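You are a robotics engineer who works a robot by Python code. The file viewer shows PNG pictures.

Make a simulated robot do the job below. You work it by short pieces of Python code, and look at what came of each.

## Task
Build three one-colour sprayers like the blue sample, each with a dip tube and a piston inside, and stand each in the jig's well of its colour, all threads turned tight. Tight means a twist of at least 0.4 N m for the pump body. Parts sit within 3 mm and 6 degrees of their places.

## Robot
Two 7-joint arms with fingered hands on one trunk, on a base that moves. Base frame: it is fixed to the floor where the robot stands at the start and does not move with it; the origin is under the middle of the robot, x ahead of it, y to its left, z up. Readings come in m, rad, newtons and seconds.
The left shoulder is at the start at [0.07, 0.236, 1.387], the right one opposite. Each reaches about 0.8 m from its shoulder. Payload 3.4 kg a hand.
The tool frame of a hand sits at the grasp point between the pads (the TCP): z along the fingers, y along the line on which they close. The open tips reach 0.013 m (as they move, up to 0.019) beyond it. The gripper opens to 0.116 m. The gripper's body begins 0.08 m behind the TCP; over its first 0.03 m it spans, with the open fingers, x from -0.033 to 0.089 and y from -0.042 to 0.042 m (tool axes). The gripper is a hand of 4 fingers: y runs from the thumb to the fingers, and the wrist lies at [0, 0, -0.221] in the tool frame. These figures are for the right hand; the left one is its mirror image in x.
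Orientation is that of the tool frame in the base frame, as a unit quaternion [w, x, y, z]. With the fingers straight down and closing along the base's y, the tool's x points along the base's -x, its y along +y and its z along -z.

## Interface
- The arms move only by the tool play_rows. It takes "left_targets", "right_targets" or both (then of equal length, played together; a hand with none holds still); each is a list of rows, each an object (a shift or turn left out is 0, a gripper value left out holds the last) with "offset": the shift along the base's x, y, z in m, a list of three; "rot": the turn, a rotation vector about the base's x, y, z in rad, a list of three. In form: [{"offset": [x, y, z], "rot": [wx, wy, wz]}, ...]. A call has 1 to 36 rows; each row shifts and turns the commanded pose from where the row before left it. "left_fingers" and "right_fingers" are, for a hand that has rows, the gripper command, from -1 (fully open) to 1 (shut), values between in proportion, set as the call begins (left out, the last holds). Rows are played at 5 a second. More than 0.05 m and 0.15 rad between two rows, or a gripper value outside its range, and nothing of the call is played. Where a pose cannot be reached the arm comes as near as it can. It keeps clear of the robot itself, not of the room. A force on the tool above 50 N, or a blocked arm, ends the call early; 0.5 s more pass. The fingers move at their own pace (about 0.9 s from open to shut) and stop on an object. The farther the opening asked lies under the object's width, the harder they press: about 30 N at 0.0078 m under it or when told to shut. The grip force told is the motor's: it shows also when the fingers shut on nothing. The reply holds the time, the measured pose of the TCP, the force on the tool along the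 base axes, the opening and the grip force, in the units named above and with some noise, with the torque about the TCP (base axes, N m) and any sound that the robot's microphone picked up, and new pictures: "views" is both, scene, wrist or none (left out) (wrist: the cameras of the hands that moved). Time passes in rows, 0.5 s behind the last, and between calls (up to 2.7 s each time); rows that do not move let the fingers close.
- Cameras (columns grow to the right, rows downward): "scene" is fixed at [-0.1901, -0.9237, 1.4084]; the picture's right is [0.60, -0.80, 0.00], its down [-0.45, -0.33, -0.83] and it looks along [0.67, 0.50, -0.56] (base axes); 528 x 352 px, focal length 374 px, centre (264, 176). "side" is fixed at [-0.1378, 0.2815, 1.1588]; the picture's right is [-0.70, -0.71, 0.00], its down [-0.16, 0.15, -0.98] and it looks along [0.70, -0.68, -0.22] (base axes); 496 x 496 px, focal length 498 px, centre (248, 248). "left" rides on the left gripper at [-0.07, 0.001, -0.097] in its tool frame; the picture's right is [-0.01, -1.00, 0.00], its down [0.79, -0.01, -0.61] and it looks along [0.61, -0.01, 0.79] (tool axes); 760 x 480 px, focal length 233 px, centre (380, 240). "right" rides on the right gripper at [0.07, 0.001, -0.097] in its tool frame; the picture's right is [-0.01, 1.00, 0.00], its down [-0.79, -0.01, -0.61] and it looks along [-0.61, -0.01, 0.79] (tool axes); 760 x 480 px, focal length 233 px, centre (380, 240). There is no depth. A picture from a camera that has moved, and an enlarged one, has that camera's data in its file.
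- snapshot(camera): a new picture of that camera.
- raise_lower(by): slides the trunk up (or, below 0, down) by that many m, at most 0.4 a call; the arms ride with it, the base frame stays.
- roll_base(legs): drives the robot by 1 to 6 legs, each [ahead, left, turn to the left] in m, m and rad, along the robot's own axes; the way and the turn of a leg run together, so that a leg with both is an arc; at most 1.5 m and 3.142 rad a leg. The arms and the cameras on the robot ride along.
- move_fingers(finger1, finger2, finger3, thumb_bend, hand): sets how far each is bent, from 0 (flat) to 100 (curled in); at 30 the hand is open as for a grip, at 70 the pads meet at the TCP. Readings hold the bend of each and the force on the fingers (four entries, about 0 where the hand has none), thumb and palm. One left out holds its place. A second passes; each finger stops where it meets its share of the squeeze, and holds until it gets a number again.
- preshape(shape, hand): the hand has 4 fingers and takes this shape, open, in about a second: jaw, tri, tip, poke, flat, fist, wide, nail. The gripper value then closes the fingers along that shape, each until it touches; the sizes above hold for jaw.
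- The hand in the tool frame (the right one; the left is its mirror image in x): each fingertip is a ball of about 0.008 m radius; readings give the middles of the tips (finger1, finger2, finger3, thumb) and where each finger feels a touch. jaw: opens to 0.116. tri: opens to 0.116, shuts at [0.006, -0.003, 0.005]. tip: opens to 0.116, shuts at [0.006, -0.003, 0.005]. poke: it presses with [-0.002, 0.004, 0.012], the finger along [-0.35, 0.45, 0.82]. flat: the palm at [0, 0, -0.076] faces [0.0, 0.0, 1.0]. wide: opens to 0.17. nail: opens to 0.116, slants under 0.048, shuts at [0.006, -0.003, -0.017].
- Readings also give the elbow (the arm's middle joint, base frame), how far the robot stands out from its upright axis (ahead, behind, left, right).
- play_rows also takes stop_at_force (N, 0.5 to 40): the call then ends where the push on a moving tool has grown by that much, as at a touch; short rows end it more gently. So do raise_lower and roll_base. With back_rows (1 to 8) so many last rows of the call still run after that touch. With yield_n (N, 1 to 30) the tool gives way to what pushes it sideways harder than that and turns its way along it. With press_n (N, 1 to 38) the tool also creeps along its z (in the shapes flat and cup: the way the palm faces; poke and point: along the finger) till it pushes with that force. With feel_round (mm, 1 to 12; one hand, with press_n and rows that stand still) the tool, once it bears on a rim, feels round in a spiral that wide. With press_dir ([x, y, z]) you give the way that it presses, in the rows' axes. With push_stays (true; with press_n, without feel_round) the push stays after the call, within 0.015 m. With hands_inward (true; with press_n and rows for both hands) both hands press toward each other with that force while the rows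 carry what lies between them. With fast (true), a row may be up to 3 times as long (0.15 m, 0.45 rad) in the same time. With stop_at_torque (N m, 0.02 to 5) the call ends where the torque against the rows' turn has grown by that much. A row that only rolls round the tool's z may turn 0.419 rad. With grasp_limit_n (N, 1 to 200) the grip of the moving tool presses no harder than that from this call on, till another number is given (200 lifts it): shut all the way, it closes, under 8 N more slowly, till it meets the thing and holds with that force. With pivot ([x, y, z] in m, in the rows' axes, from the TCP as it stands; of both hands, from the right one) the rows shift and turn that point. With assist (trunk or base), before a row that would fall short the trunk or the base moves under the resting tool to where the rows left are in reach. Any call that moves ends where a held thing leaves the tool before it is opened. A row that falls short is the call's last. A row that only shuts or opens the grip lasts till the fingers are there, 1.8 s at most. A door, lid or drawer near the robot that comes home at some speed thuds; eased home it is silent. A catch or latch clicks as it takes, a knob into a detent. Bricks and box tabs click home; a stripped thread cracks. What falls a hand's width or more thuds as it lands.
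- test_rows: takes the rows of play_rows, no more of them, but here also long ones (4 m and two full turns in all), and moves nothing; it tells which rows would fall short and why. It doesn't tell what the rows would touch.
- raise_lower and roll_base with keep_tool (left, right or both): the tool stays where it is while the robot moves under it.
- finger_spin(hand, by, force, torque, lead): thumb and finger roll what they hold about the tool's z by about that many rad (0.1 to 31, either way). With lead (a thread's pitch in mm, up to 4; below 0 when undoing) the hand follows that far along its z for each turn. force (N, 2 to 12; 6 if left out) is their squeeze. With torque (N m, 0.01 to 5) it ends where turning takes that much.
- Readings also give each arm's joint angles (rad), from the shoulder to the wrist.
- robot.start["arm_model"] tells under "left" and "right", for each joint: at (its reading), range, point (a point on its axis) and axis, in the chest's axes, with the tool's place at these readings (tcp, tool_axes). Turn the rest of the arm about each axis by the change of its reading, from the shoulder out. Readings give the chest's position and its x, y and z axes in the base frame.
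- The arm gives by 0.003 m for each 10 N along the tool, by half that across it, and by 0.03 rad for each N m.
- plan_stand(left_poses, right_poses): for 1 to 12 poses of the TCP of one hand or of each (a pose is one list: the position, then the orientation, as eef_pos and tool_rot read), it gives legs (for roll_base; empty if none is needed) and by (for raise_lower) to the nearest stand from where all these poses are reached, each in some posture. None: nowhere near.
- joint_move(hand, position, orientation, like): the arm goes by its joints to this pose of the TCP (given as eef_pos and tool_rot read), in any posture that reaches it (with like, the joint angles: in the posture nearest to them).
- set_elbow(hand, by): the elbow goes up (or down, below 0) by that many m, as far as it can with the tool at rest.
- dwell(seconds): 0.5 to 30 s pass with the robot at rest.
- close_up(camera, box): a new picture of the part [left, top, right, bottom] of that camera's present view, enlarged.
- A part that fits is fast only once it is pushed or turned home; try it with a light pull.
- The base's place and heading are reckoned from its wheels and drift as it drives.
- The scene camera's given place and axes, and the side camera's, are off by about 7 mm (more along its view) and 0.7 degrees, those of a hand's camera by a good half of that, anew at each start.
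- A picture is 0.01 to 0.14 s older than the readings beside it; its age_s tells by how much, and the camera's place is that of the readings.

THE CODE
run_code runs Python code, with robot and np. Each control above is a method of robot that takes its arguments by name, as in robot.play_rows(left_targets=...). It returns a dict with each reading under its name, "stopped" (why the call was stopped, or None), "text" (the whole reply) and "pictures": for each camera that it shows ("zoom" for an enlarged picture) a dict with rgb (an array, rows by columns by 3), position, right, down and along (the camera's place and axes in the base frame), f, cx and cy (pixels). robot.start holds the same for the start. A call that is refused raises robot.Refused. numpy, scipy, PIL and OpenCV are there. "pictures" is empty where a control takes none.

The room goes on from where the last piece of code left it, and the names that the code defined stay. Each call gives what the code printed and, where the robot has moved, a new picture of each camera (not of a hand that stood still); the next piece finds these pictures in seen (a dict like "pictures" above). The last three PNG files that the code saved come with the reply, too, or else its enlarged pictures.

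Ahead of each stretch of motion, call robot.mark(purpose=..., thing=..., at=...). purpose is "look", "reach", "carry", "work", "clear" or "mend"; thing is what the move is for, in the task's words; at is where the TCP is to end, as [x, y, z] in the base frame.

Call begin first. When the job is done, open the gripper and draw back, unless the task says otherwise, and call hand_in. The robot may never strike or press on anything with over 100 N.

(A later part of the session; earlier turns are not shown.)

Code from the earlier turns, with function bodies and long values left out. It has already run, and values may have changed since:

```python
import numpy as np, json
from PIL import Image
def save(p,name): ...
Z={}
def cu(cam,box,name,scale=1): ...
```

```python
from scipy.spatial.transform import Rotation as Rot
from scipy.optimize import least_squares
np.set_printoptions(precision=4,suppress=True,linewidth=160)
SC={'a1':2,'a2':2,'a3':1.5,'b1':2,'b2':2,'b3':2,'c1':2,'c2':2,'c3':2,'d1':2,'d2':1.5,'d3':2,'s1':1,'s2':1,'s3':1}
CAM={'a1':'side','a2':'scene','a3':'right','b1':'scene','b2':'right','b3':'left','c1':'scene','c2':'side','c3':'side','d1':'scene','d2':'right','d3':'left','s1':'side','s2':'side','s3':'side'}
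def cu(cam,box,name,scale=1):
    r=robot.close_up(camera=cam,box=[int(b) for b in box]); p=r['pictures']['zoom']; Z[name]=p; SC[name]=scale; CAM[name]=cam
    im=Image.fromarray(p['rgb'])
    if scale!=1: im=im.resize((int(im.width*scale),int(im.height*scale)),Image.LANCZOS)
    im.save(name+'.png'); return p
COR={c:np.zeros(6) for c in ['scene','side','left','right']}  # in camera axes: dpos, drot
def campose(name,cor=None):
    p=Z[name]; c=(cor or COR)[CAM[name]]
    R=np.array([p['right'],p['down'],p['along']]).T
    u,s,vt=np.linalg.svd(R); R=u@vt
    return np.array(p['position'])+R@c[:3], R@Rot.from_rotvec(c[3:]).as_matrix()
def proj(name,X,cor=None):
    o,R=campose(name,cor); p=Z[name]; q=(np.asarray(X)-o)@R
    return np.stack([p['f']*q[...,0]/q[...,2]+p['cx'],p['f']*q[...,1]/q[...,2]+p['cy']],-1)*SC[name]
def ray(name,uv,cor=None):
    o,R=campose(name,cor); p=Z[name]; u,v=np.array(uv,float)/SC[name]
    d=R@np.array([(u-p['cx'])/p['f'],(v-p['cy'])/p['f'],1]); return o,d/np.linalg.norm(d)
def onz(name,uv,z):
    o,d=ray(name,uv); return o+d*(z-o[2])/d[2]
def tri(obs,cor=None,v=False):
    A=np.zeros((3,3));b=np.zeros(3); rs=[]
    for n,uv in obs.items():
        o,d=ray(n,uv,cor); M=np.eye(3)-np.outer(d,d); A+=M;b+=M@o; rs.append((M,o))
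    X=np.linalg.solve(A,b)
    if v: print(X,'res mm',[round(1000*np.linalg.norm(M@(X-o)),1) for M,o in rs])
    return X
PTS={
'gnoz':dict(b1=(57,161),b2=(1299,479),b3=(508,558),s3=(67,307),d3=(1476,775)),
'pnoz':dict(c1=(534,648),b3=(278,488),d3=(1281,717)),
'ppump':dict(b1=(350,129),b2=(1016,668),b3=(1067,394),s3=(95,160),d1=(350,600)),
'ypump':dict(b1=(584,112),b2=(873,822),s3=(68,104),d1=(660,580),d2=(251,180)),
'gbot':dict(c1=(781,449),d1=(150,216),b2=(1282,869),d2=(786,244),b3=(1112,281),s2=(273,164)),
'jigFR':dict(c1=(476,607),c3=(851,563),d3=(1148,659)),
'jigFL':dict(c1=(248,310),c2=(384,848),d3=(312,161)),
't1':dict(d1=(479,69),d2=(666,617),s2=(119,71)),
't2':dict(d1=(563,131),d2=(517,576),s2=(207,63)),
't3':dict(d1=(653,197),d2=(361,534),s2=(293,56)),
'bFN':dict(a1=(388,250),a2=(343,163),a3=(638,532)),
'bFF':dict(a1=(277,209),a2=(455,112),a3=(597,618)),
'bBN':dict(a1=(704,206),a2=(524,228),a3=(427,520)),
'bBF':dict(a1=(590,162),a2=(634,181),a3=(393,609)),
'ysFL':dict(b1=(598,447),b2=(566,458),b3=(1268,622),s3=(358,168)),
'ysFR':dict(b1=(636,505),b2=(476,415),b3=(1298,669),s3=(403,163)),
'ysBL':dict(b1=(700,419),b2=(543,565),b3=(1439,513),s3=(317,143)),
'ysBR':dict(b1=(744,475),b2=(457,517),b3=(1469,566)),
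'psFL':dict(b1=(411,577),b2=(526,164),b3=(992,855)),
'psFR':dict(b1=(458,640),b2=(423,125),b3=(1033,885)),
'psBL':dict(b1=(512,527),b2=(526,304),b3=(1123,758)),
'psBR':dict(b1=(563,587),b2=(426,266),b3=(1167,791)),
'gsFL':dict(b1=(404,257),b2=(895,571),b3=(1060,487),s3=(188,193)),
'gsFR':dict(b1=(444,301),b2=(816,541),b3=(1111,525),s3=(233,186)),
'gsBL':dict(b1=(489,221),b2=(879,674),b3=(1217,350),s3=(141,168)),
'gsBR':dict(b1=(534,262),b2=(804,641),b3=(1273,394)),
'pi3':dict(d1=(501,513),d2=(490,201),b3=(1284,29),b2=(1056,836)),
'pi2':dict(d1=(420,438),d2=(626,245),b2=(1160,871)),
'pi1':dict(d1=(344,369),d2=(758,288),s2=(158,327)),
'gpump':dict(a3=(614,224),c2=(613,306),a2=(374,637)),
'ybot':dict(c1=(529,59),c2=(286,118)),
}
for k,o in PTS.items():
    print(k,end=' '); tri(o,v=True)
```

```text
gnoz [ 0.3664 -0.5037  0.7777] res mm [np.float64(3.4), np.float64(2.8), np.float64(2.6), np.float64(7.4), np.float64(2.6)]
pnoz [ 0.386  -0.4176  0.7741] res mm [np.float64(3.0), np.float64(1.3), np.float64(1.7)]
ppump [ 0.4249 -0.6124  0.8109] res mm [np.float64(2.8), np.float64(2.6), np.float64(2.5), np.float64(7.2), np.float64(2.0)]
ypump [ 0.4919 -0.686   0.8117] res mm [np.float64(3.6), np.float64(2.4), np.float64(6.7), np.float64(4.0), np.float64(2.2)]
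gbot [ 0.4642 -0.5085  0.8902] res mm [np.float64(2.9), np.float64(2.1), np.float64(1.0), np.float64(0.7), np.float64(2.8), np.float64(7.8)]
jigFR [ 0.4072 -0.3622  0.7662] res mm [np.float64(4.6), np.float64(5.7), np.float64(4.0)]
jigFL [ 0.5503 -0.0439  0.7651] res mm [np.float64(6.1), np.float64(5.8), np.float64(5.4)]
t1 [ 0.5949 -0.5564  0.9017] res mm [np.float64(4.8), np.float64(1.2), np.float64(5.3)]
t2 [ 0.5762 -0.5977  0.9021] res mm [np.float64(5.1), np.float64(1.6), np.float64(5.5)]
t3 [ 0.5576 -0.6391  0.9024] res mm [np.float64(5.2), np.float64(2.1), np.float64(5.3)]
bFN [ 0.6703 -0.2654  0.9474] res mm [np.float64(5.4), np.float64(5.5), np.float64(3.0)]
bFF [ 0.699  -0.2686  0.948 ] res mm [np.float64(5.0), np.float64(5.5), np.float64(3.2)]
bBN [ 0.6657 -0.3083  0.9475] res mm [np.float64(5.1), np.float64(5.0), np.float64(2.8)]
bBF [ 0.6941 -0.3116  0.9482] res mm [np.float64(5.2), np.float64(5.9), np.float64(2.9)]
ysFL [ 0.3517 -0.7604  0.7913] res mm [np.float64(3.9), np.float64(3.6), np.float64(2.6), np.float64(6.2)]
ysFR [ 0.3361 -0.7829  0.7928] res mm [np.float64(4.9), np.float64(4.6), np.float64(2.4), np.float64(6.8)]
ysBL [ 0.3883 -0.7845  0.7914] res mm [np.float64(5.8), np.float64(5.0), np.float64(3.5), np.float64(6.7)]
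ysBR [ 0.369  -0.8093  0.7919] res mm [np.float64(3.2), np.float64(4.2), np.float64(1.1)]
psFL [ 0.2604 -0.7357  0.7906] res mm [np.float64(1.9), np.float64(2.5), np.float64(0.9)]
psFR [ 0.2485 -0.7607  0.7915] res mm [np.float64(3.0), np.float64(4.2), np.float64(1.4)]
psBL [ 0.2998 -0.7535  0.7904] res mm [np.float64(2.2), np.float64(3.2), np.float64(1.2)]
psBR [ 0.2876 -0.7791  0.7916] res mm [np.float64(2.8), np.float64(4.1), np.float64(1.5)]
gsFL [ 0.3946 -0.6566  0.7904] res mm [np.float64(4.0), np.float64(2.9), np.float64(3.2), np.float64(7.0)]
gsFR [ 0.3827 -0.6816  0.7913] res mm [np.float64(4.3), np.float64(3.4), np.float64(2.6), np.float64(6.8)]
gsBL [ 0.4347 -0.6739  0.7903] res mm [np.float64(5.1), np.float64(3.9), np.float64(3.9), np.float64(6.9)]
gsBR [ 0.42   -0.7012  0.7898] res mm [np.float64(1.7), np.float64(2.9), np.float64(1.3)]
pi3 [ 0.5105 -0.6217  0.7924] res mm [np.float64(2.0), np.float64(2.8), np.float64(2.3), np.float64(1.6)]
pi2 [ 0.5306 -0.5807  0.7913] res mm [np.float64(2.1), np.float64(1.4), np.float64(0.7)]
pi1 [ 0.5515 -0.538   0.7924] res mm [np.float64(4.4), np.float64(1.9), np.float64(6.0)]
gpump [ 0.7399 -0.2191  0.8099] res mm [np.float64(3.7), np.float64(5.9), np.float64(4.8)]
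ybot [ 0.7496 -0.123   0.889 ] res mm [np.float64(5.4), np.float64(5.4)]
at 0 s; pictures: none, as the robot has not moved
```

```python
names=list(PTS); cams=['scene','side','left','right']
def BA(extra=None):
    X0=np.array([tri(PTS[k]) for k in names])
    def unpack(x): return {c:x[6*i:6*i+6] for i,c in enumerate(cams)}, x[24:].reshape(-1,3)
    def res(x):
        cor,X=unpack(x); r=[]
        for k,P in zip(names,X):
            for n,uv in PTS[k].items():
                o,d=ray(n,uv,cor); e=(P-o)-d*np.dot(P-o,d); r+=list(e/0.0004)
        for c in cams:
            s=1 if c in('scene','side') else 0.55
            r+=list(cor[c][:3]/(np.array([.005,.005,.009])*s))+list(cor[c][3:]/(0.009*s))
        if extra: r+=extra(cor,dict(zip(names,X)))
        return np.array(r)
    s=least_squares(res,np.r_[np.zeros(24),X0.ravel()],loss='soft_l1')
    return unpack(s.x)
def level(cor,X):
    r=[]
    for g in [['ysFL','ysFR','ysBL','ysBR','psFL','psFR','psBL','psBR','gsFL','gsFR','gsBL','gsBR'],['ppump','ypump','gpump'],['gbot','ybot'],['jigFR','jigFL'],['t1','t2','t3'],['gnoz','pnoz'],['bFN','bFF','bBN','bBF']]:
        z=np.array([X[k][2] for k in g]); r+=list((z-z.mean())/0.0005)
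    return r
cor,X=BA(level); COR.update(cor)
for c in cams: print(c,COR[c])
W={}
for k,o in PTS.items():
    print(k,end=' '); W[k]=tri(o); print(W[k],[round(float(1000*np.linalg.norm(np.cross(W[k]-ray(n,uv)[0],ray(n,uv)[1]))),1) for n,uv in o.items()])
from PIL import ImageDraw
def q2R(q): return Rot.from_quat([q[1],q[2],q[3],q[0]]).as_matrix()
def overlay(name,pts,out=None,col='red',r=3,lines=None):
    im=Image.fromarray(Z[name]['rgb']); s=SC[name]; im=im.resize((int(im.width*s),int(im.height*s)),Image.LANCZOS); d=ImageDraw.Draw(im)
    for P in pts:
        u,v=proj(name,P); d.ellipse([u-r,v-r,u+r,v+r],outline=col)
    for L in (lines or []):
        uv=proj(name,np.array(L)); d.line([tuple(a) for a in uv],fill=col,width=1)
    im.save((out or name)+'.png')
S=robot.start
tips=[]
for h in ['left','right']:
    R=q2R(S[h+'_tool_rot']); tips+= [np.array(S[h+'_eef_pos'])+R@np.array(t) for t in S[h+'_fingertips']]
cu('side',[55,60,195,160],'f1',2); overlay('f1',tips)
cu('side',[330,70,440,160],'f2',2); overlay('f2',tips)
cu('scene',[110,10,260,120],'f3',2); overlay('f3',tips)
```

```text
scene [ 0.0022 -0.003  -0.0012  0.0002 -0.0094  0.0006]
side [ 0.0015  0.0034 -0.0035 -0.0026  0.0035 -0.0007]
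left [ 0.0021  0.0014  0.0011  0.0035 -0.006  -0.0012]
right [0.0027 0.0007 0.0049 0.0069 0.004  0.0127]
gnoz [ 0.3638 -0.4991  0.7771] [0.1, 0.1, 0.1, 0.1, 0.1]
pnoz [ 0.3853 -0.412   0.7769] [0.4, 0.0, 0.4]
ppump [ 0.4213 -0.6066  0.8109] [0.0, 0.5, 0.4, 0.4, 0.7]
ypump [ 0.4864 -0.6789  0.8117] [0.5, 0.4, 0.3, 0.2, 0.1]
gbot [ 0.4602 -0.5034  0.8909] [0.4, 0.6, 0.9, 0.1, 0.1, 0.3]
jigFR [ 0.403  -0.3586  0.766 ] [0.1, 0.1, 0.1]
jigFL [ 0.5452 -0.041   0.7659] [0.1, 0.0, 0.1]
t1 [ 0.5868 -0.5513  0.9019] [0.1, 0.2, 0.1]
t2 [ 0.5684 -0.5922  0.902 ] [0.0, 0.2, 0.2]
t3 [ 0.5501 -0.6332  0.9021] [0.1, 0.1, 0.1]
bFN [ 0.6626 -0.2636  0.9481] [0.0, 0.2, 0.2]
bFF [ 0.691  -0.2668  0.9486] [0.4, 0.1, 0.3]
bBN [ 0.6578 -0.3062  0.9481] [0.3, 0.4, 0.1]
bBF [ 0.6858 -0.3095  0.9488] [0.2, 0.5, 0.6]
ysFL [ 0.3482 -0.7546  0.7891] [0.7, 0.3, 0.1, 0.6]
ysFR [ 0.3327 -0.7771  0.7903] [0.4, 0.5, 0.1, 0.2]
ysBL [ 0.3845 -0.7785  0.7891] [1.0, 1.8, 0.8, 0.1]
ysBR [ 0.3676 -0.8016  0.7902] [0.2, 0.2, 0.2]
psFL [ 0.2601 -0.7283  0.7889] [0.2, 0.8, 0.6]
psFR [ 0.2482 -0.7534  0.7894] [0.6, 0.7, 0.1]
psBL [ 0.2991 -0.746   0.7888] [0.1, 0.3, 0.2]
psBR [ 0.2869 -0.7717  0.7896] [0.2, 0.4, 0.2]
gsFL [ 0.3909 -0.6509  0.7891] [0.2, 0.3, 0.3, 0.1]
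gsFR [ 0.379  -0.6758  0.7898] [0.4, 0.1, 0.3, 0.2]
gsBL [ 0.4306 -0.6682  0.789 ] [1.1, 1.7, 0.8, 0.3]
gsBR [ 0.4182 -0.6937  0.7896] [0.3, 0.5, 0.2]
pi3 [ 0.5069 -0.6144  0.793 ] [0.1, 0.5, 0.2, 0.7]
pi2 [ 0.5251 -0.5734  0.7933] [0.2, 0.2, 0.5]
pi1 [ 0.5441 -0.5323  0.7931] [0.2, 0.2, 0.3]
gpump [ 0.731  -0.2166  0.8116] [0.5, 0.2, 0.4]
ybot [ 0.7378 -0.1193  0.8905] [0.3, 0.3]
at 0 s; pictures: f1.png, f2.png, f3.png
```

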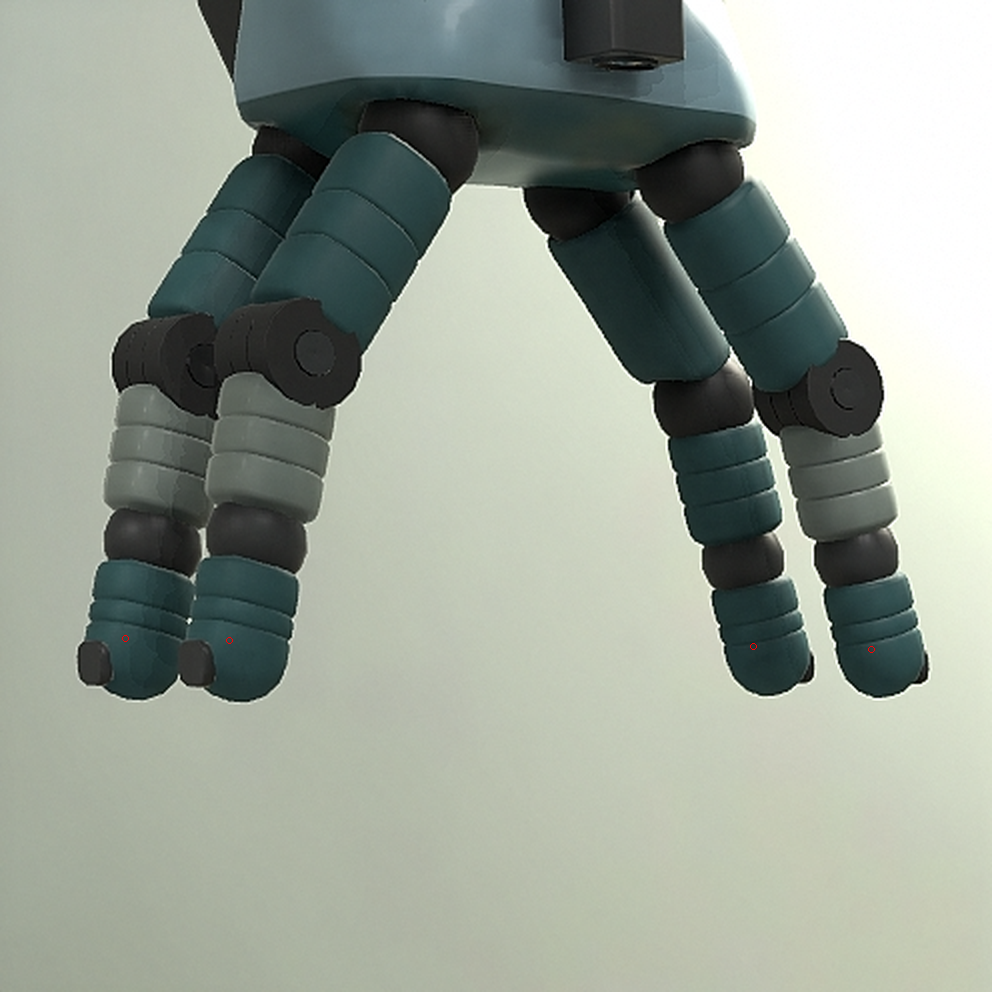

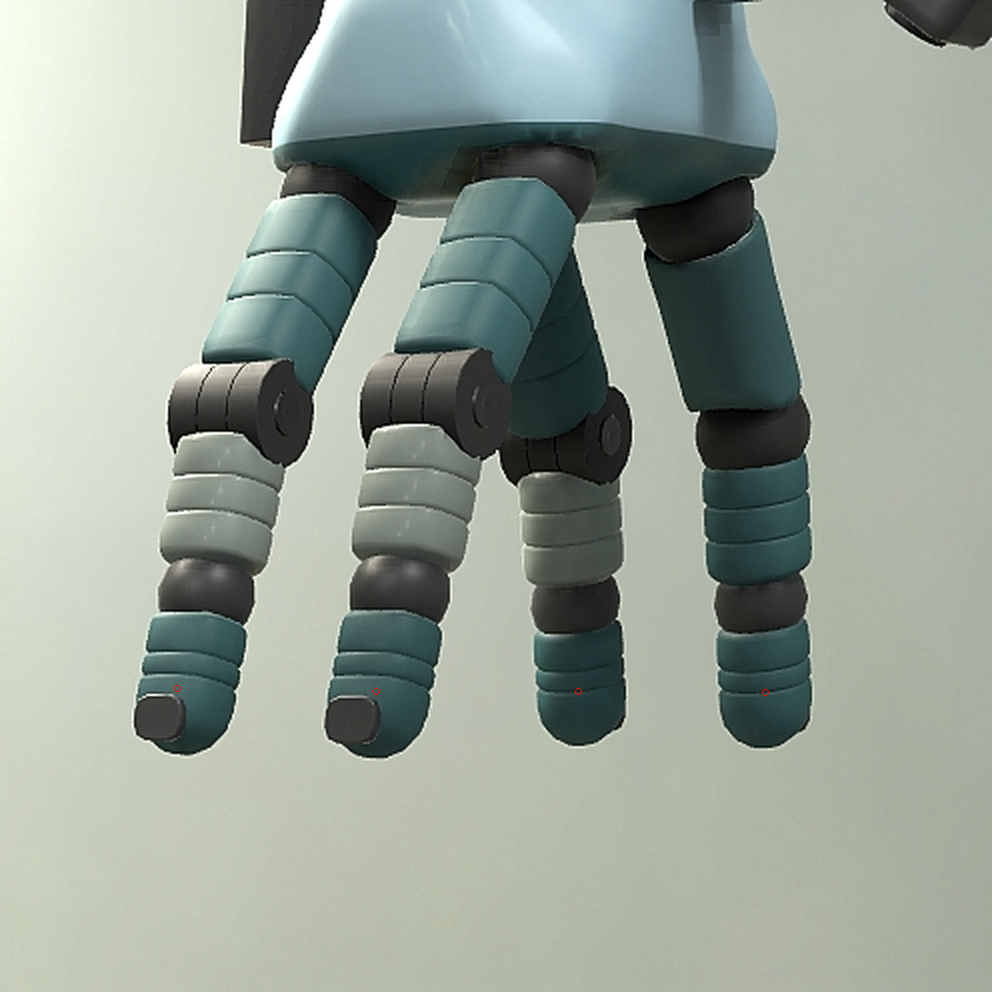

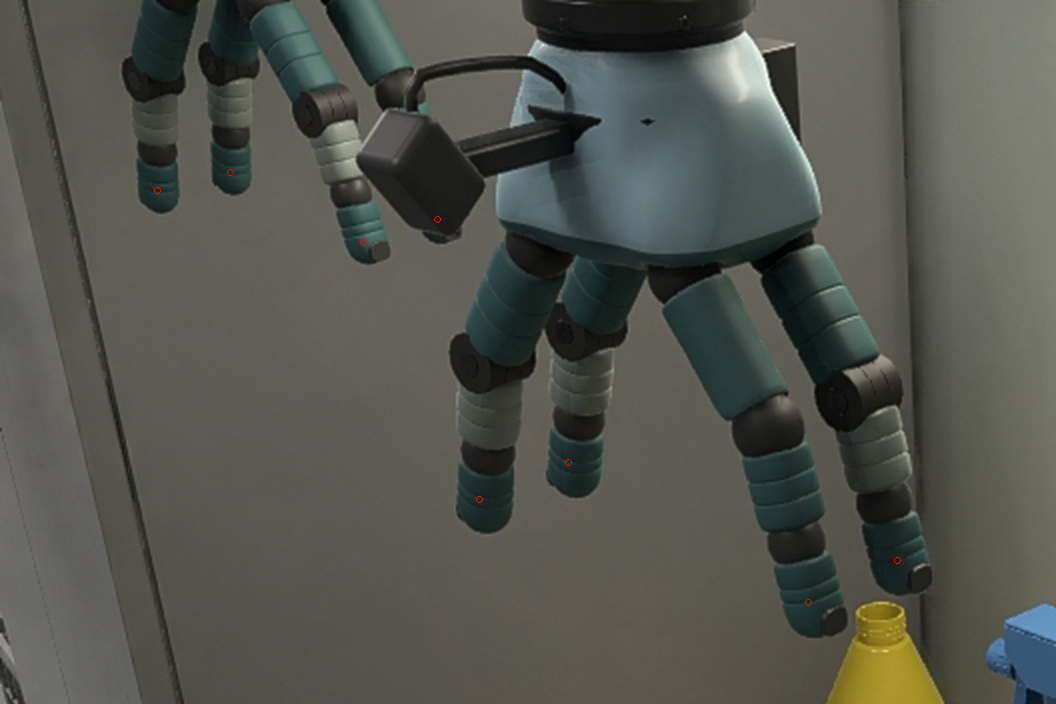

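```python
tipsW=np.array(tips)
# use nominal tips
def nomtips(h,S):
    R=q2R(S[h+'_tool_rot']); m=1 if h=='right' else -1
    return [np.array(S[h+'_eef_pos'])+R@np.array(t) for t in [[m*.019,.066,.005],[-m*.019,.066,.005],[-m*.019,-.066,.005],[m*.019,-.066,.005]]]
tipsW=np.array(nomtips('left',S)+nomtips('right',S))
KN=[]
for n,bs in {'f1':[(137,700),(243,702),(765,696),(874,697)],'f2':[(187,754),(380,758),(578,745),(764,748)],'f3':[(484,533),(575,498),(812,637),(899,595),(159,213),(231,194),(367,264)]}.items():
    for b in bs:
        uv=proj(n,tipsW); i=np.argmin(np.linalg.norm(uv-np.array(b),axis=1))
        o,R=campose(n); rp=Z[n]['f']*SC[n]*0.008/np.dot(tipsW[i]-o,R[:,2])
        KN.append((n,(b[0],b[1]-rp),tipsW[i]))
cu('right',[180,160,310,290],'g1',1.5); overlay('g1',tipsW[4:])
cu('right',[450,160,580,290],'g2',1.5); overlay('g2',tipsW[4:])
cu('left',[170,160,570,300],'g3',2); overlay('g3',tipsW[:4])
```

```text
at 0 s; pictures: g1.png, g2.png, g3.png
```

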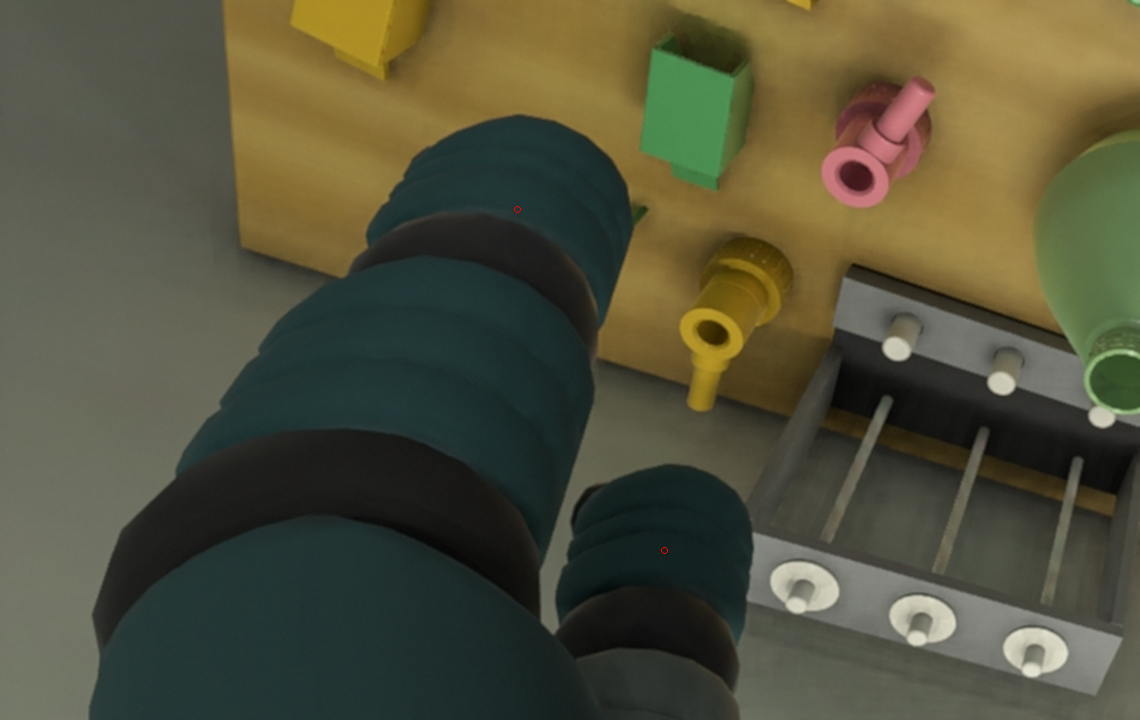

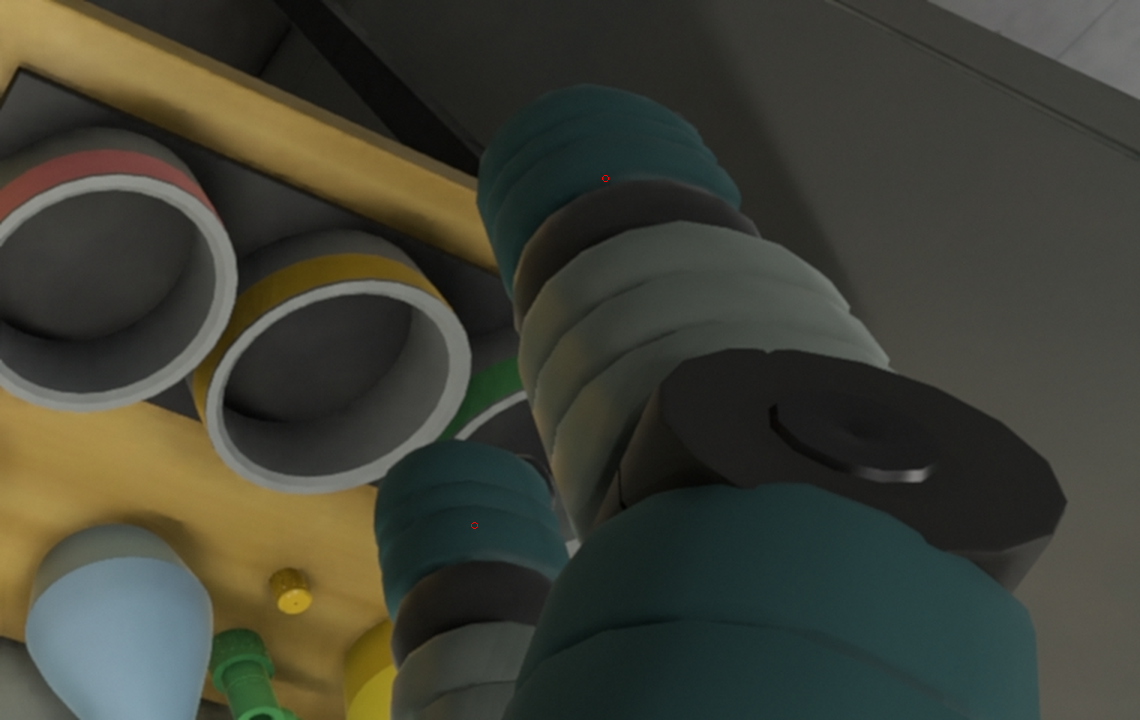

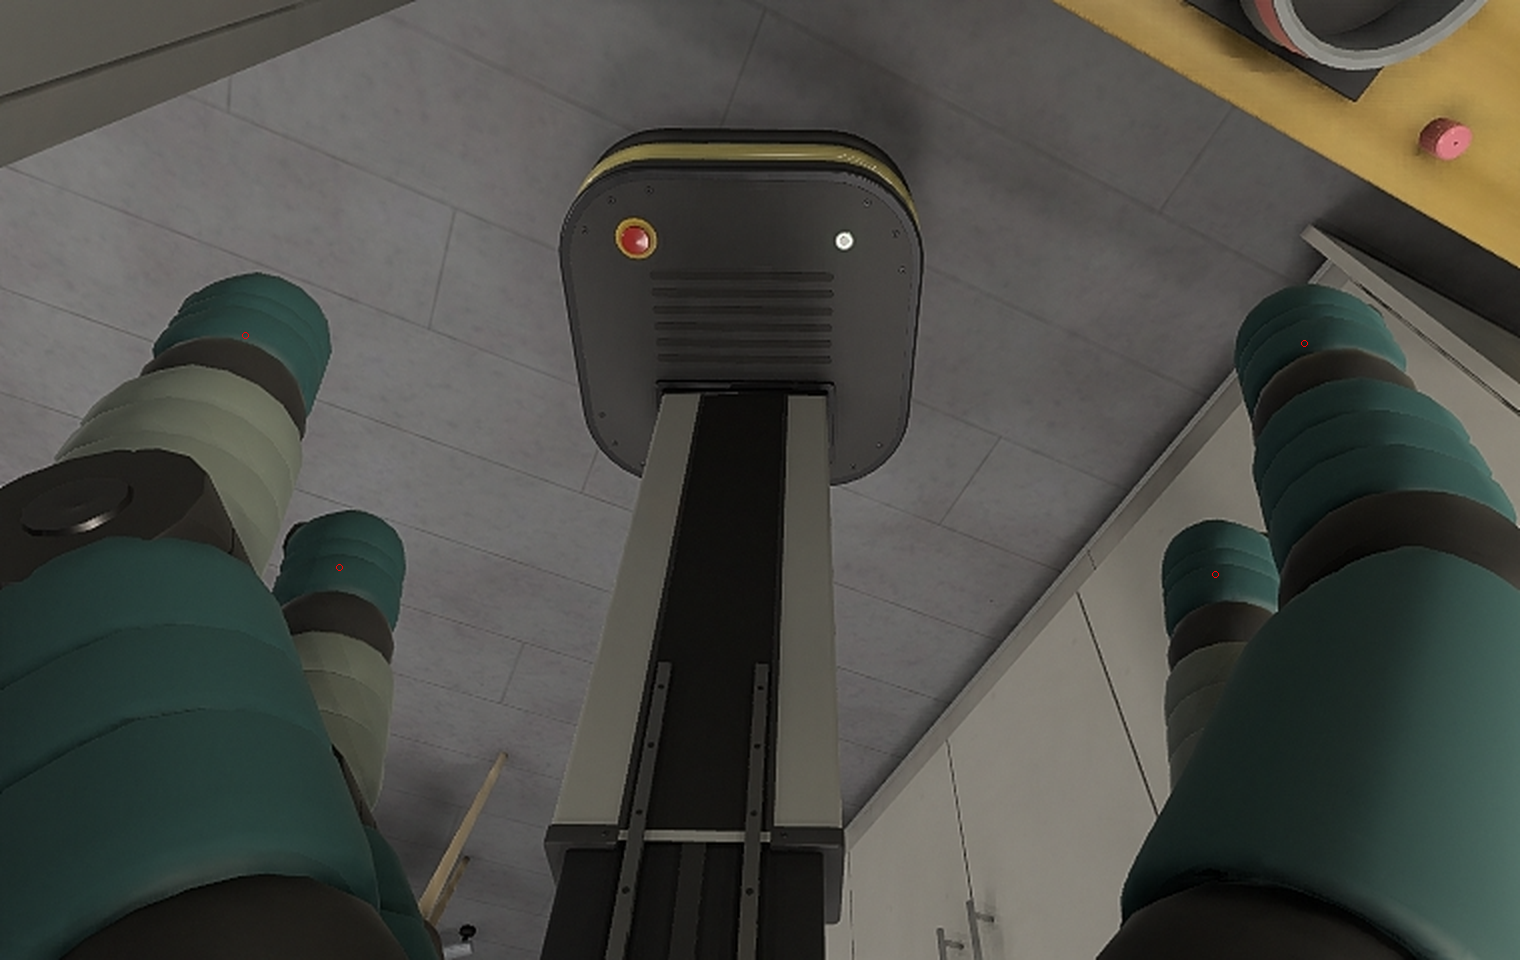

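```python
KN2=[('g1',(511,209),7),('g2',(599,179),4),('g1',(658.5,549.5),6),('g2',(468.5,525.5),5),('g3',(253.5,337),0),('g3',(1312.5,349),3),('g3',(345.5,568.6),1),('g3',(1221.5,578.6),2)]
for n,uv,i in KN2: print(n,uv,proj(n,tipsW[i]))
def ext(cor,X):
    r=level(cor,X)
    for n,uv,P in KN:
        o,d=ray(n,uv,cor); e=(P-o)-d*np.dot(P-o,d); r+=list(e/0.001)
    for n,uv,i in KN2:
        P=tipsW[i]; o,d=ray(n,uv,cor); e=(P-o)-d*np.dot(P-o,d); r+=list(e/0.0006)
    return r
cor,X=BA(ext); COR.update(cor)
for c in cams: print(c,COR[c])
for k,o in PTS.items():
    print(k,end=' '); W[k]=tri(o); print(W[k],[round(float(1000*np.linalg.norm(np.cross(W[k]-ray(n,uv)[0],ray(n,uv)[1]))),1) for n,uv in o.items()])
print([ (n,np.round(proj(n,P)-uv,1)) for n,uv,P in KN])
print('table corner',tri(dict(c1=(172,277),d3=(49,124)),v=True))
print('rack corner',tri(dict(d1=(520,651),d2=(434,91),b1=(478,166),b2=(1014,757),b3=(1168,130)),v=True))
```

```text
g1 (511, 209) [517.9203 209.6335]
g2 (599, 179) [605.0214 178.5256]
g1 (658.5, 549.5) [664.2772 550.0686]
g2 (468.5, 525.5) [474.0409 525.4594]
g3 (253.5, 337) [245.3127 335.2608]
g3 (1312.5, 349) [1304.0824  343.7548]
g3 (345.5, 568.6) [339.0255 567.4777]
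g3 (1221.5, 578.6) [1215.1884  574.5087]
scene [ 0.0008 -0.005  -0.0023 -0.0004 -0.0083 -0.0003]
side [ 0.0012  0.0012 -0.0051 -0.0036  0.0027 -0.0015]
left [ 0.0008  0.0012  0.0008  0.0035 -0.0047 -0.0002]
right [0.0035 0.0006 0.0041 0.0048 0.0035 0.0118]
gnoz [ 0.3642 -0.4986  0.7782] [0.1, 0.1, 0.1, 0.1, 0.1]
pnoz [ 0.3857 -0.4114  0.7778] [0.3, 0.1, 0.3]
ppump [ 0.4217 -0.606   0.8121] [0.0, 0.5, 0.4, 0.4, 0.7]
ypump [ 0.487  -0.6785  0.8128] [0.5, 0.4, 0.4, 0.3, 0.1]
gbot [ 0.4606 -0.5027  0.8921] [0.4, 0.6, 1.0, 0.1, 0.3, 0.4]
jigFR [ 0.4034 -0.358   0.767 ] [0.1, 0.2, 0.2]
jigFL [ 0.5457 -0.0403  0.7666] [0.2, 0.4, 0.4]
t1 [ 0.5874 -0.5506  0.903 ] [0.2, 0.3, 0.2]
t2 [ 0.569  -0.5916  0.9032] [0.1, 0.3, 0.2]
t3 [ 0.5506 -0.6326  0.9033] [0.2, 0.2, 0.1]
bFN [ 0.6632 -0.2626  0.9491] [0.1, 0.2, 0.2]
bFF [ 0.6916 -0.2659  0.9496] [0.3, 0.0, 0.3]
bBN [ 0.6584 -0.3053  0.9492] [0.2, 0.4, 0.2]
bBF [ 0.6864 -0.3086  0.9498] [0.2, 0.5, 0.6]
ysFL [ 0.3487 -0.7542  0.7903] [0.6, 0.4, 0.1, 0.7]
ysFR [ 0.3331 -0.7767  0.7915] [0.4, 0.5, 0.1, 0.2]
ysBL [ 0.3849 -0.7782  0.7903] [1.0, 1.9, 0.8, 0.1]
ysBR [ 0.3681 -0.8013  0.7914] [0.2, 0.3, 0.3]
psFL [ 0.2605 -0.7278  0.79  ] [0.1, 0.8, 0.7]
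psFR [ 0.2486 -0.7529  0.7905] [0.7, 0.8, 0.2]
psBL [ 0.2996 -0.7456  0.7899] [0.1, 0.3, 0.2]
psBR [ 0.2874 -0.7713  0.7907] [0.3, 0.3, 0.1]
gsFL [ 0.3914 -0.6505  0.7903] [0.2, 0.3, 0.2, 0.1]
gsFR [ 0.3795 -0.6754  0.791 ] [0.4, 0.1, 0.4, 0.3]
gsBL [ 0.4311 -0.6678  0.7901] [1.1, 1.7, 0.9, 0.3]
gsBR [ 0.4187 -0.6932  0.7908] [0.3, 0.4, 0.2]
pi3 [ 0.5074 -0.6139  0.7942] [0.1, 0.5, 0.1, 0.7]
pi2 [ 0.5257 -0.5729  0.7945] [0.2, 0.2, 0.5]
pi1 [ 0.5447 -0.5317  0.7942] [0.1, 0.1, 0.2]
gpump [ 0.732  -0.2157  0.8124] [0.4, 0.1, 0.4]
ybot [ 0.7387 -0.1183  0.8914] [0.4, 0.4]
[('f1', array([-3.1, -1.7])), ('f1', array([-4.2, -1.4])), ('f1', array([-0.8,  0.6])), ('f1', array([5.7, 1.5])), ('f2', array([-4.2, -6.4])), ('f2', array([-0.4, -7.7])), ('f2', array([ 2.5, -3.4])), ('f2', array([ 4.4, -4.1])), ('f3', array([-2.3, -2.4])), ('f3', array([-1.7, -3.6])), ('f3', array([-0.7, -0.2])), ('f3', array([ 0.5, -1.8])), ('f3', array([-0.8,  0.4])), ('f3', array([1.6, 0.6])), ('f3', array([-1.8,  1.5]))]
[0.5544 0.0423 0.7592] res mm [np.float64(0.2), np.float64(0.2)]
table corner [0.5544 0.0423 0.7592]
[ 0.4847 -0.6362  0.7628] res mm [np.float64(0.5), np.float64(0.6), np.float64(0.7), np.float64(1.3), np.float64(1.2)]
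rack corner [ 0.4847 -0.6362  0.7628]
at 0 s; pictures: none, as the robot has not moved
```

```python
import cv2
uy=W['jigFL']-W['jigFR']; uy[2]=0; uy/=np.linalg.norm(uy); ux=np.array([uy[1],-uy[0],0]); TH=np.arctan2(ux[1],ux[0]); print('table heading',np.degrees(TH))
RT=np.array([ux,uy,[0,0,1]]).T
def T(P): return np.asarray(P)@RT
def B(P): return np.asarray(P)@RT.T
for k in W: print(k,T(W[k]))
for c in cams:
    Z[c+'0']=S['pictures'][c]; SC[c+'0']=1; CAM[c+'0']=c
ZT=0.76
for n,uv in [('scene0',(175,146)),('scene0',(436,286)),('scene0',(320,349)),('right0',(174,48)),('right0',(186,204)),('left0',(653,221)),('left0',(310,26)),('c2',(63,489))]:
    print(n,uv,T(onz(n,uv,ZT)))
def ortho(name,z,x0,x1,y0,y1,ppm,out=None,grid=0.01):
    # table axes; picture up = +x (away), left = +y
    H=int((x1-x0)*ppm); Wd=int((y1-y0)*ppm)
    xs=x1-(np.arange(H)+.5)/ppm; ys=y1-(np.arange(Wd)+.5)/ppm
    P=np.stack(np.broadcast_arrays(xs[:,None],ys[None,:],z),-1)
    uv=(proj(name,B(P))/SC[name]-0.5).astype(np.float32)
    im=cv2.remap(Z[name]['rgb'],uv[...,0],uv[...,1],cv2.INTER_CUBIC)
    im=Image.fromarray(im); d=ImageDraw.Draw(im)
    if grid:
        for x in np.arange(np.ceil(x0/grid)*grid,x1,grid):
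            d.line([(0,(x1-x)*ppm),(8,(x1-x)*ppm)],fill='red'); d.text((10,(x1-x)*ppm-5),'%.3f'%x,fill='red')
            for y in np.arange(np.ceil(y0/grid)*grid,y1,grid):
                u,v=(y1-y)*ppm,(x1-x)*ppm; d.line([(u-2,v),(u+2,v)],fill='blue'); d.line([(u,v-2),(u,v+2)],fill='blue')
        for y in np.arange(np.ceil(y0/grid)*grid,y1,grid):
            d.line([((y1-y)*ppm,0),((y1-y)*ppm,8)],fill='red'); d.text(((y1-y)*ppm-15,10),'%.3f'%y,fill='red')
    if out: im.save(out+'.png')
    return im
ortho('left0',0.0,-0.8,1.0,-1.2,1.2,500,'o1',0.2)
ortho('right0',0.76,0.3,1.0,-0.8,0.4,1000,'o2',0.1)
```

```text
table heading -24.135900913179245
gnoz [ 0.5362 -0.306   0.7782]
pnoz [ 0.5202 -0.2177  0.7778]
ppump [ 0.6327 -0.3806  0.8121]
ypump [ 0.7219 -0.42    0.8128]
gbot [ 0.6259 -0.2704  0.8921]
jigFR [ 0.5145 -0.1618  0.767 ]
jigFL [0.5145 0.1864 0.7666]
t1 [ 0.7612 -0.2623  0.903 ]
t2 [ 0.7612 -0.3072  0.9032]
t3 [ 0.7612 -0.3522  0.9033]
bFN [0.7127 0.0315 0.9491]
bFF [0.7399 0.0402 0.9496]
bBN [ 0.7257 -0.0094  0.9492]
bBF [ 0.7526 -0.0009  0.9498]
ysFL [ 0.6266 -0.5457  0.7903]
ysFR [ 0.6216 -0.5726  0.7915]
ysBL [ 0.6695 -0.5528  0.7903]
ysBR [ 0.6636 -0.5807  0.7914]
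psFL [ 0.5353 -0.5577  0.79  ]
psFR [ 0.5347 -0.5855  0.7905]
psBL [ 0.5783 -0.5579  0.7899]
psBR [ 0.5776 -0.5863  0.7907]
gsFL [ 0.6231 -0.4336  0.7903]
gsFR [ 0.6225 -0.4612  0.791 ]
gsBL [ 0.6664 -0.4331  0.7901]
gsBR [ 0.6655 -0.4614  0.7908]
pi3 [ 0.7141 -0.3528  0.7942]
pi2 [ 0.714  -0.3079  0.7945]
pi1 [ 0.7145 -0.2625  0.7942]
gpump [0.7562 0.1025 0.8124]
ybot [0.7225 0.1941 0.8914]
scene0 (175, 146) [0.4908 0.2637 0.76  ]
scene0 (436, 286) [ 0.7943 -0.6239  0.76  ]
scene0 (320, 349) [ 0.4867 -0.6201  0.76  ]
right0 (174, 48) [ 0.4867 -0.6216  0.76  ]
right0 (186, 204) [ 0.795  -0.6213  0.76  ]
left0 (653, 221) [ 0.4876 -0.6169  0.76  ]
left0 (310, 26) [0.4872 0.2641 0.76  ]
c2 (63, 489) [0.7947 0.2669 0.76  ]
at 0 s; pictures: o1.png, o2.png
```

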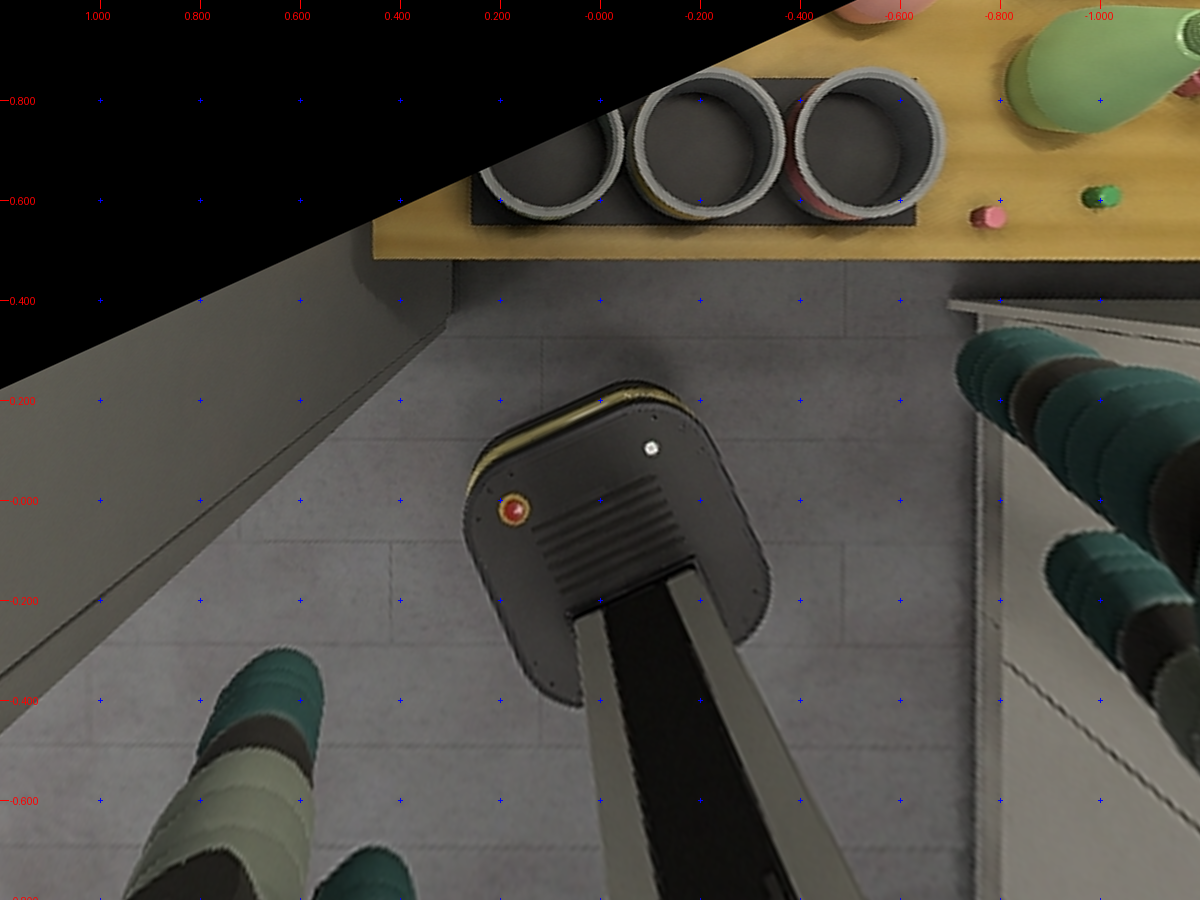

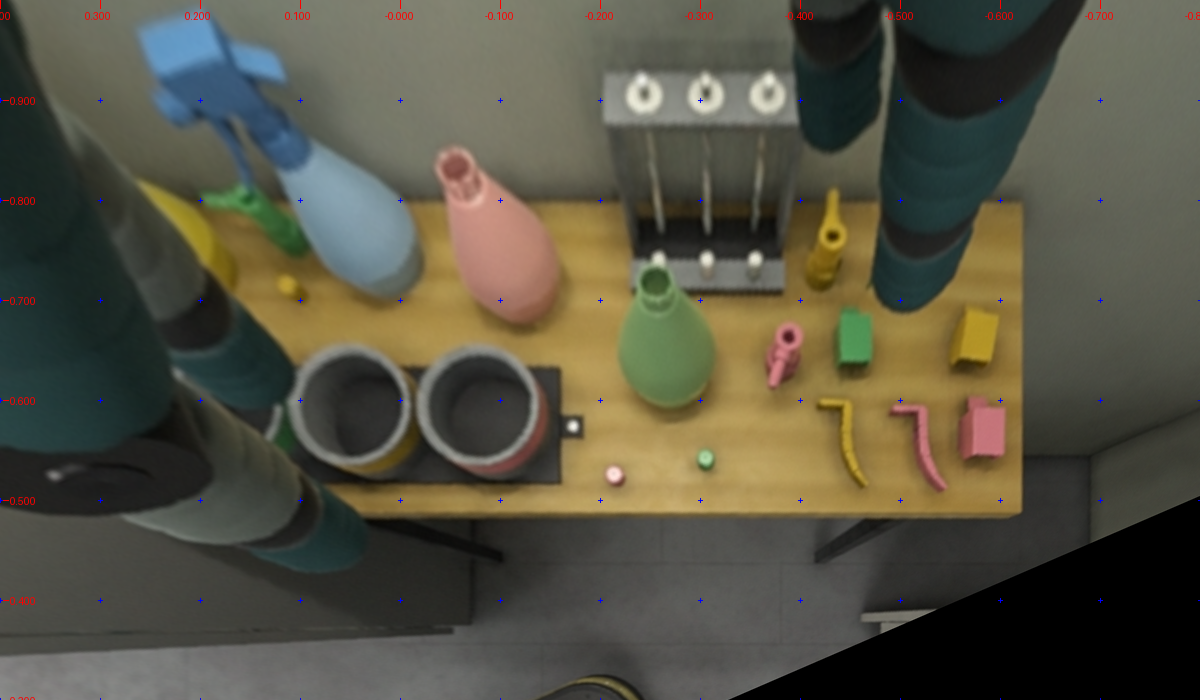

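```python
def plane(name,O,ea,eb,a0,a1,b0,b1,ppm,out=None,grid=0.01,lines=None):
    # O, ea, eb in table axes; picture right=ea, up=eb ; labels in mm
    O,ea,eb=map(lambda a:np.array(a,float),(O,ea,eb))
    H=int((b1-b0)*ppm); Wd=int((a1-a0)*ppm)
    a=a0+(np.arange(Wd)+.5)/ppm; b=b1-(np.arange(H)+.5)/ppm
    P=O+a[None,:,None]*ea+b[:,None,None]*eb
    uv=(proj(name,B(P))/SC[name]-0.5).astype(np.float32)
    im=Image.fromarray(cv2.remap(Z[name]['rgb'],uv[...,0],uv[...,1],cv2.INTER_CUBIC)); d=ImageDraw.Draw(im)
    if grid:
        As=np.arange(np.ceil(a0/grid-1e-6)*grid,a1,grid); Bs=np.arange(np.ceil(b0/grid-1e-6)*grid,b1,grid)
        for y in Bs:
            v=(b1-y)*ppm; d.text((2,v-5),'%.0f'%(y*1000),fill='red')
            for x in As:
                u=(x-a0)*ppm; d.line([(u-3,v),(u+3,v)],fill='red'); d.line([(u,v-3),(u,v+3)],fill='red')
        for x in As: d.text(((x-a0)*ppm-8,2),'%.0f'%(x*1000),fill='red')
    if out: im.save(out+'.png')
    return im
bF=(T(W['bFN'])+T(W['bFF']))/2; bB=(T(W['bBN'])+T(W['bBF']))/2; bd=bF-bB; bd[2]=0; print(np.linalg.norm(bd)); bd/=np.linalg.norm(bd); print(bd,bF,bB)
# sample axis from collar silhouettes
c=T(tri(dict(a1=(559,700),a2=(518,512)),v=True)); print(c)
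print('nozzle hole on the mid plane')
def onplane(name,uv,O,n):
    o,d=ray(name,uv); o=T(o); d=T(d); return o+d*np.dot(np.array(O)-o,n)/np.dot(d,n)
bn=np.array([-bd[1],bd[0],0]); O=np.array([c[0],c[1],0.76])
def loc(P): P=P-O; return np.round(1000*np.array([P@bd,P@bn,P[2]]),1)
print(loc(onplane('a1',(189,481),O,bn)), [loc(T(W[k])) for k in ['bFN','bFF','bBN','bBF']])
cu('side',[140,230,196,300],'h1'); 
plane('h1',O,-bd,[0,0,1],-0.07,0.05,0.10,0.2,9000,'h1')
plane('a3',O,-bd,[0,0,1],-0.07,0.05,0.10,0.2,9000,'h2')
cu('side',[140,230,200,340],'h3'); 
o=T(campose('h3')[0]); v=O-o; v[2]=0; v/=np.linalg.norm(v)
plane('h3',O,[v[1],-v[0],0],[0,0,1],-0.07,0.07,0.0,0.2,5000,'h3')
```

```text
0.04301154109753707
[-0.2993  0.9542  0.    ] [0.7263 0.0359 0.9494] [ 0.7391 -0.0052  0.9495]
[ 0.6743 -0.2928  0.8857] res mm [np.float64(0.0), np.float64(0.0)]
[0.7351 0.0086 0.8857]
nozzle hole on the mid plane
[ 48.7   0.  161. ] [array([ 28.6,  14.5, 189.1]), array([ 28.8, -14.1, 189.6]), array([-14.3,  14.4, 189.2]), array([-14.3, -13.9, 189.8])]
at 0 s; pictures: h1.png, h2.png, h3.png
```

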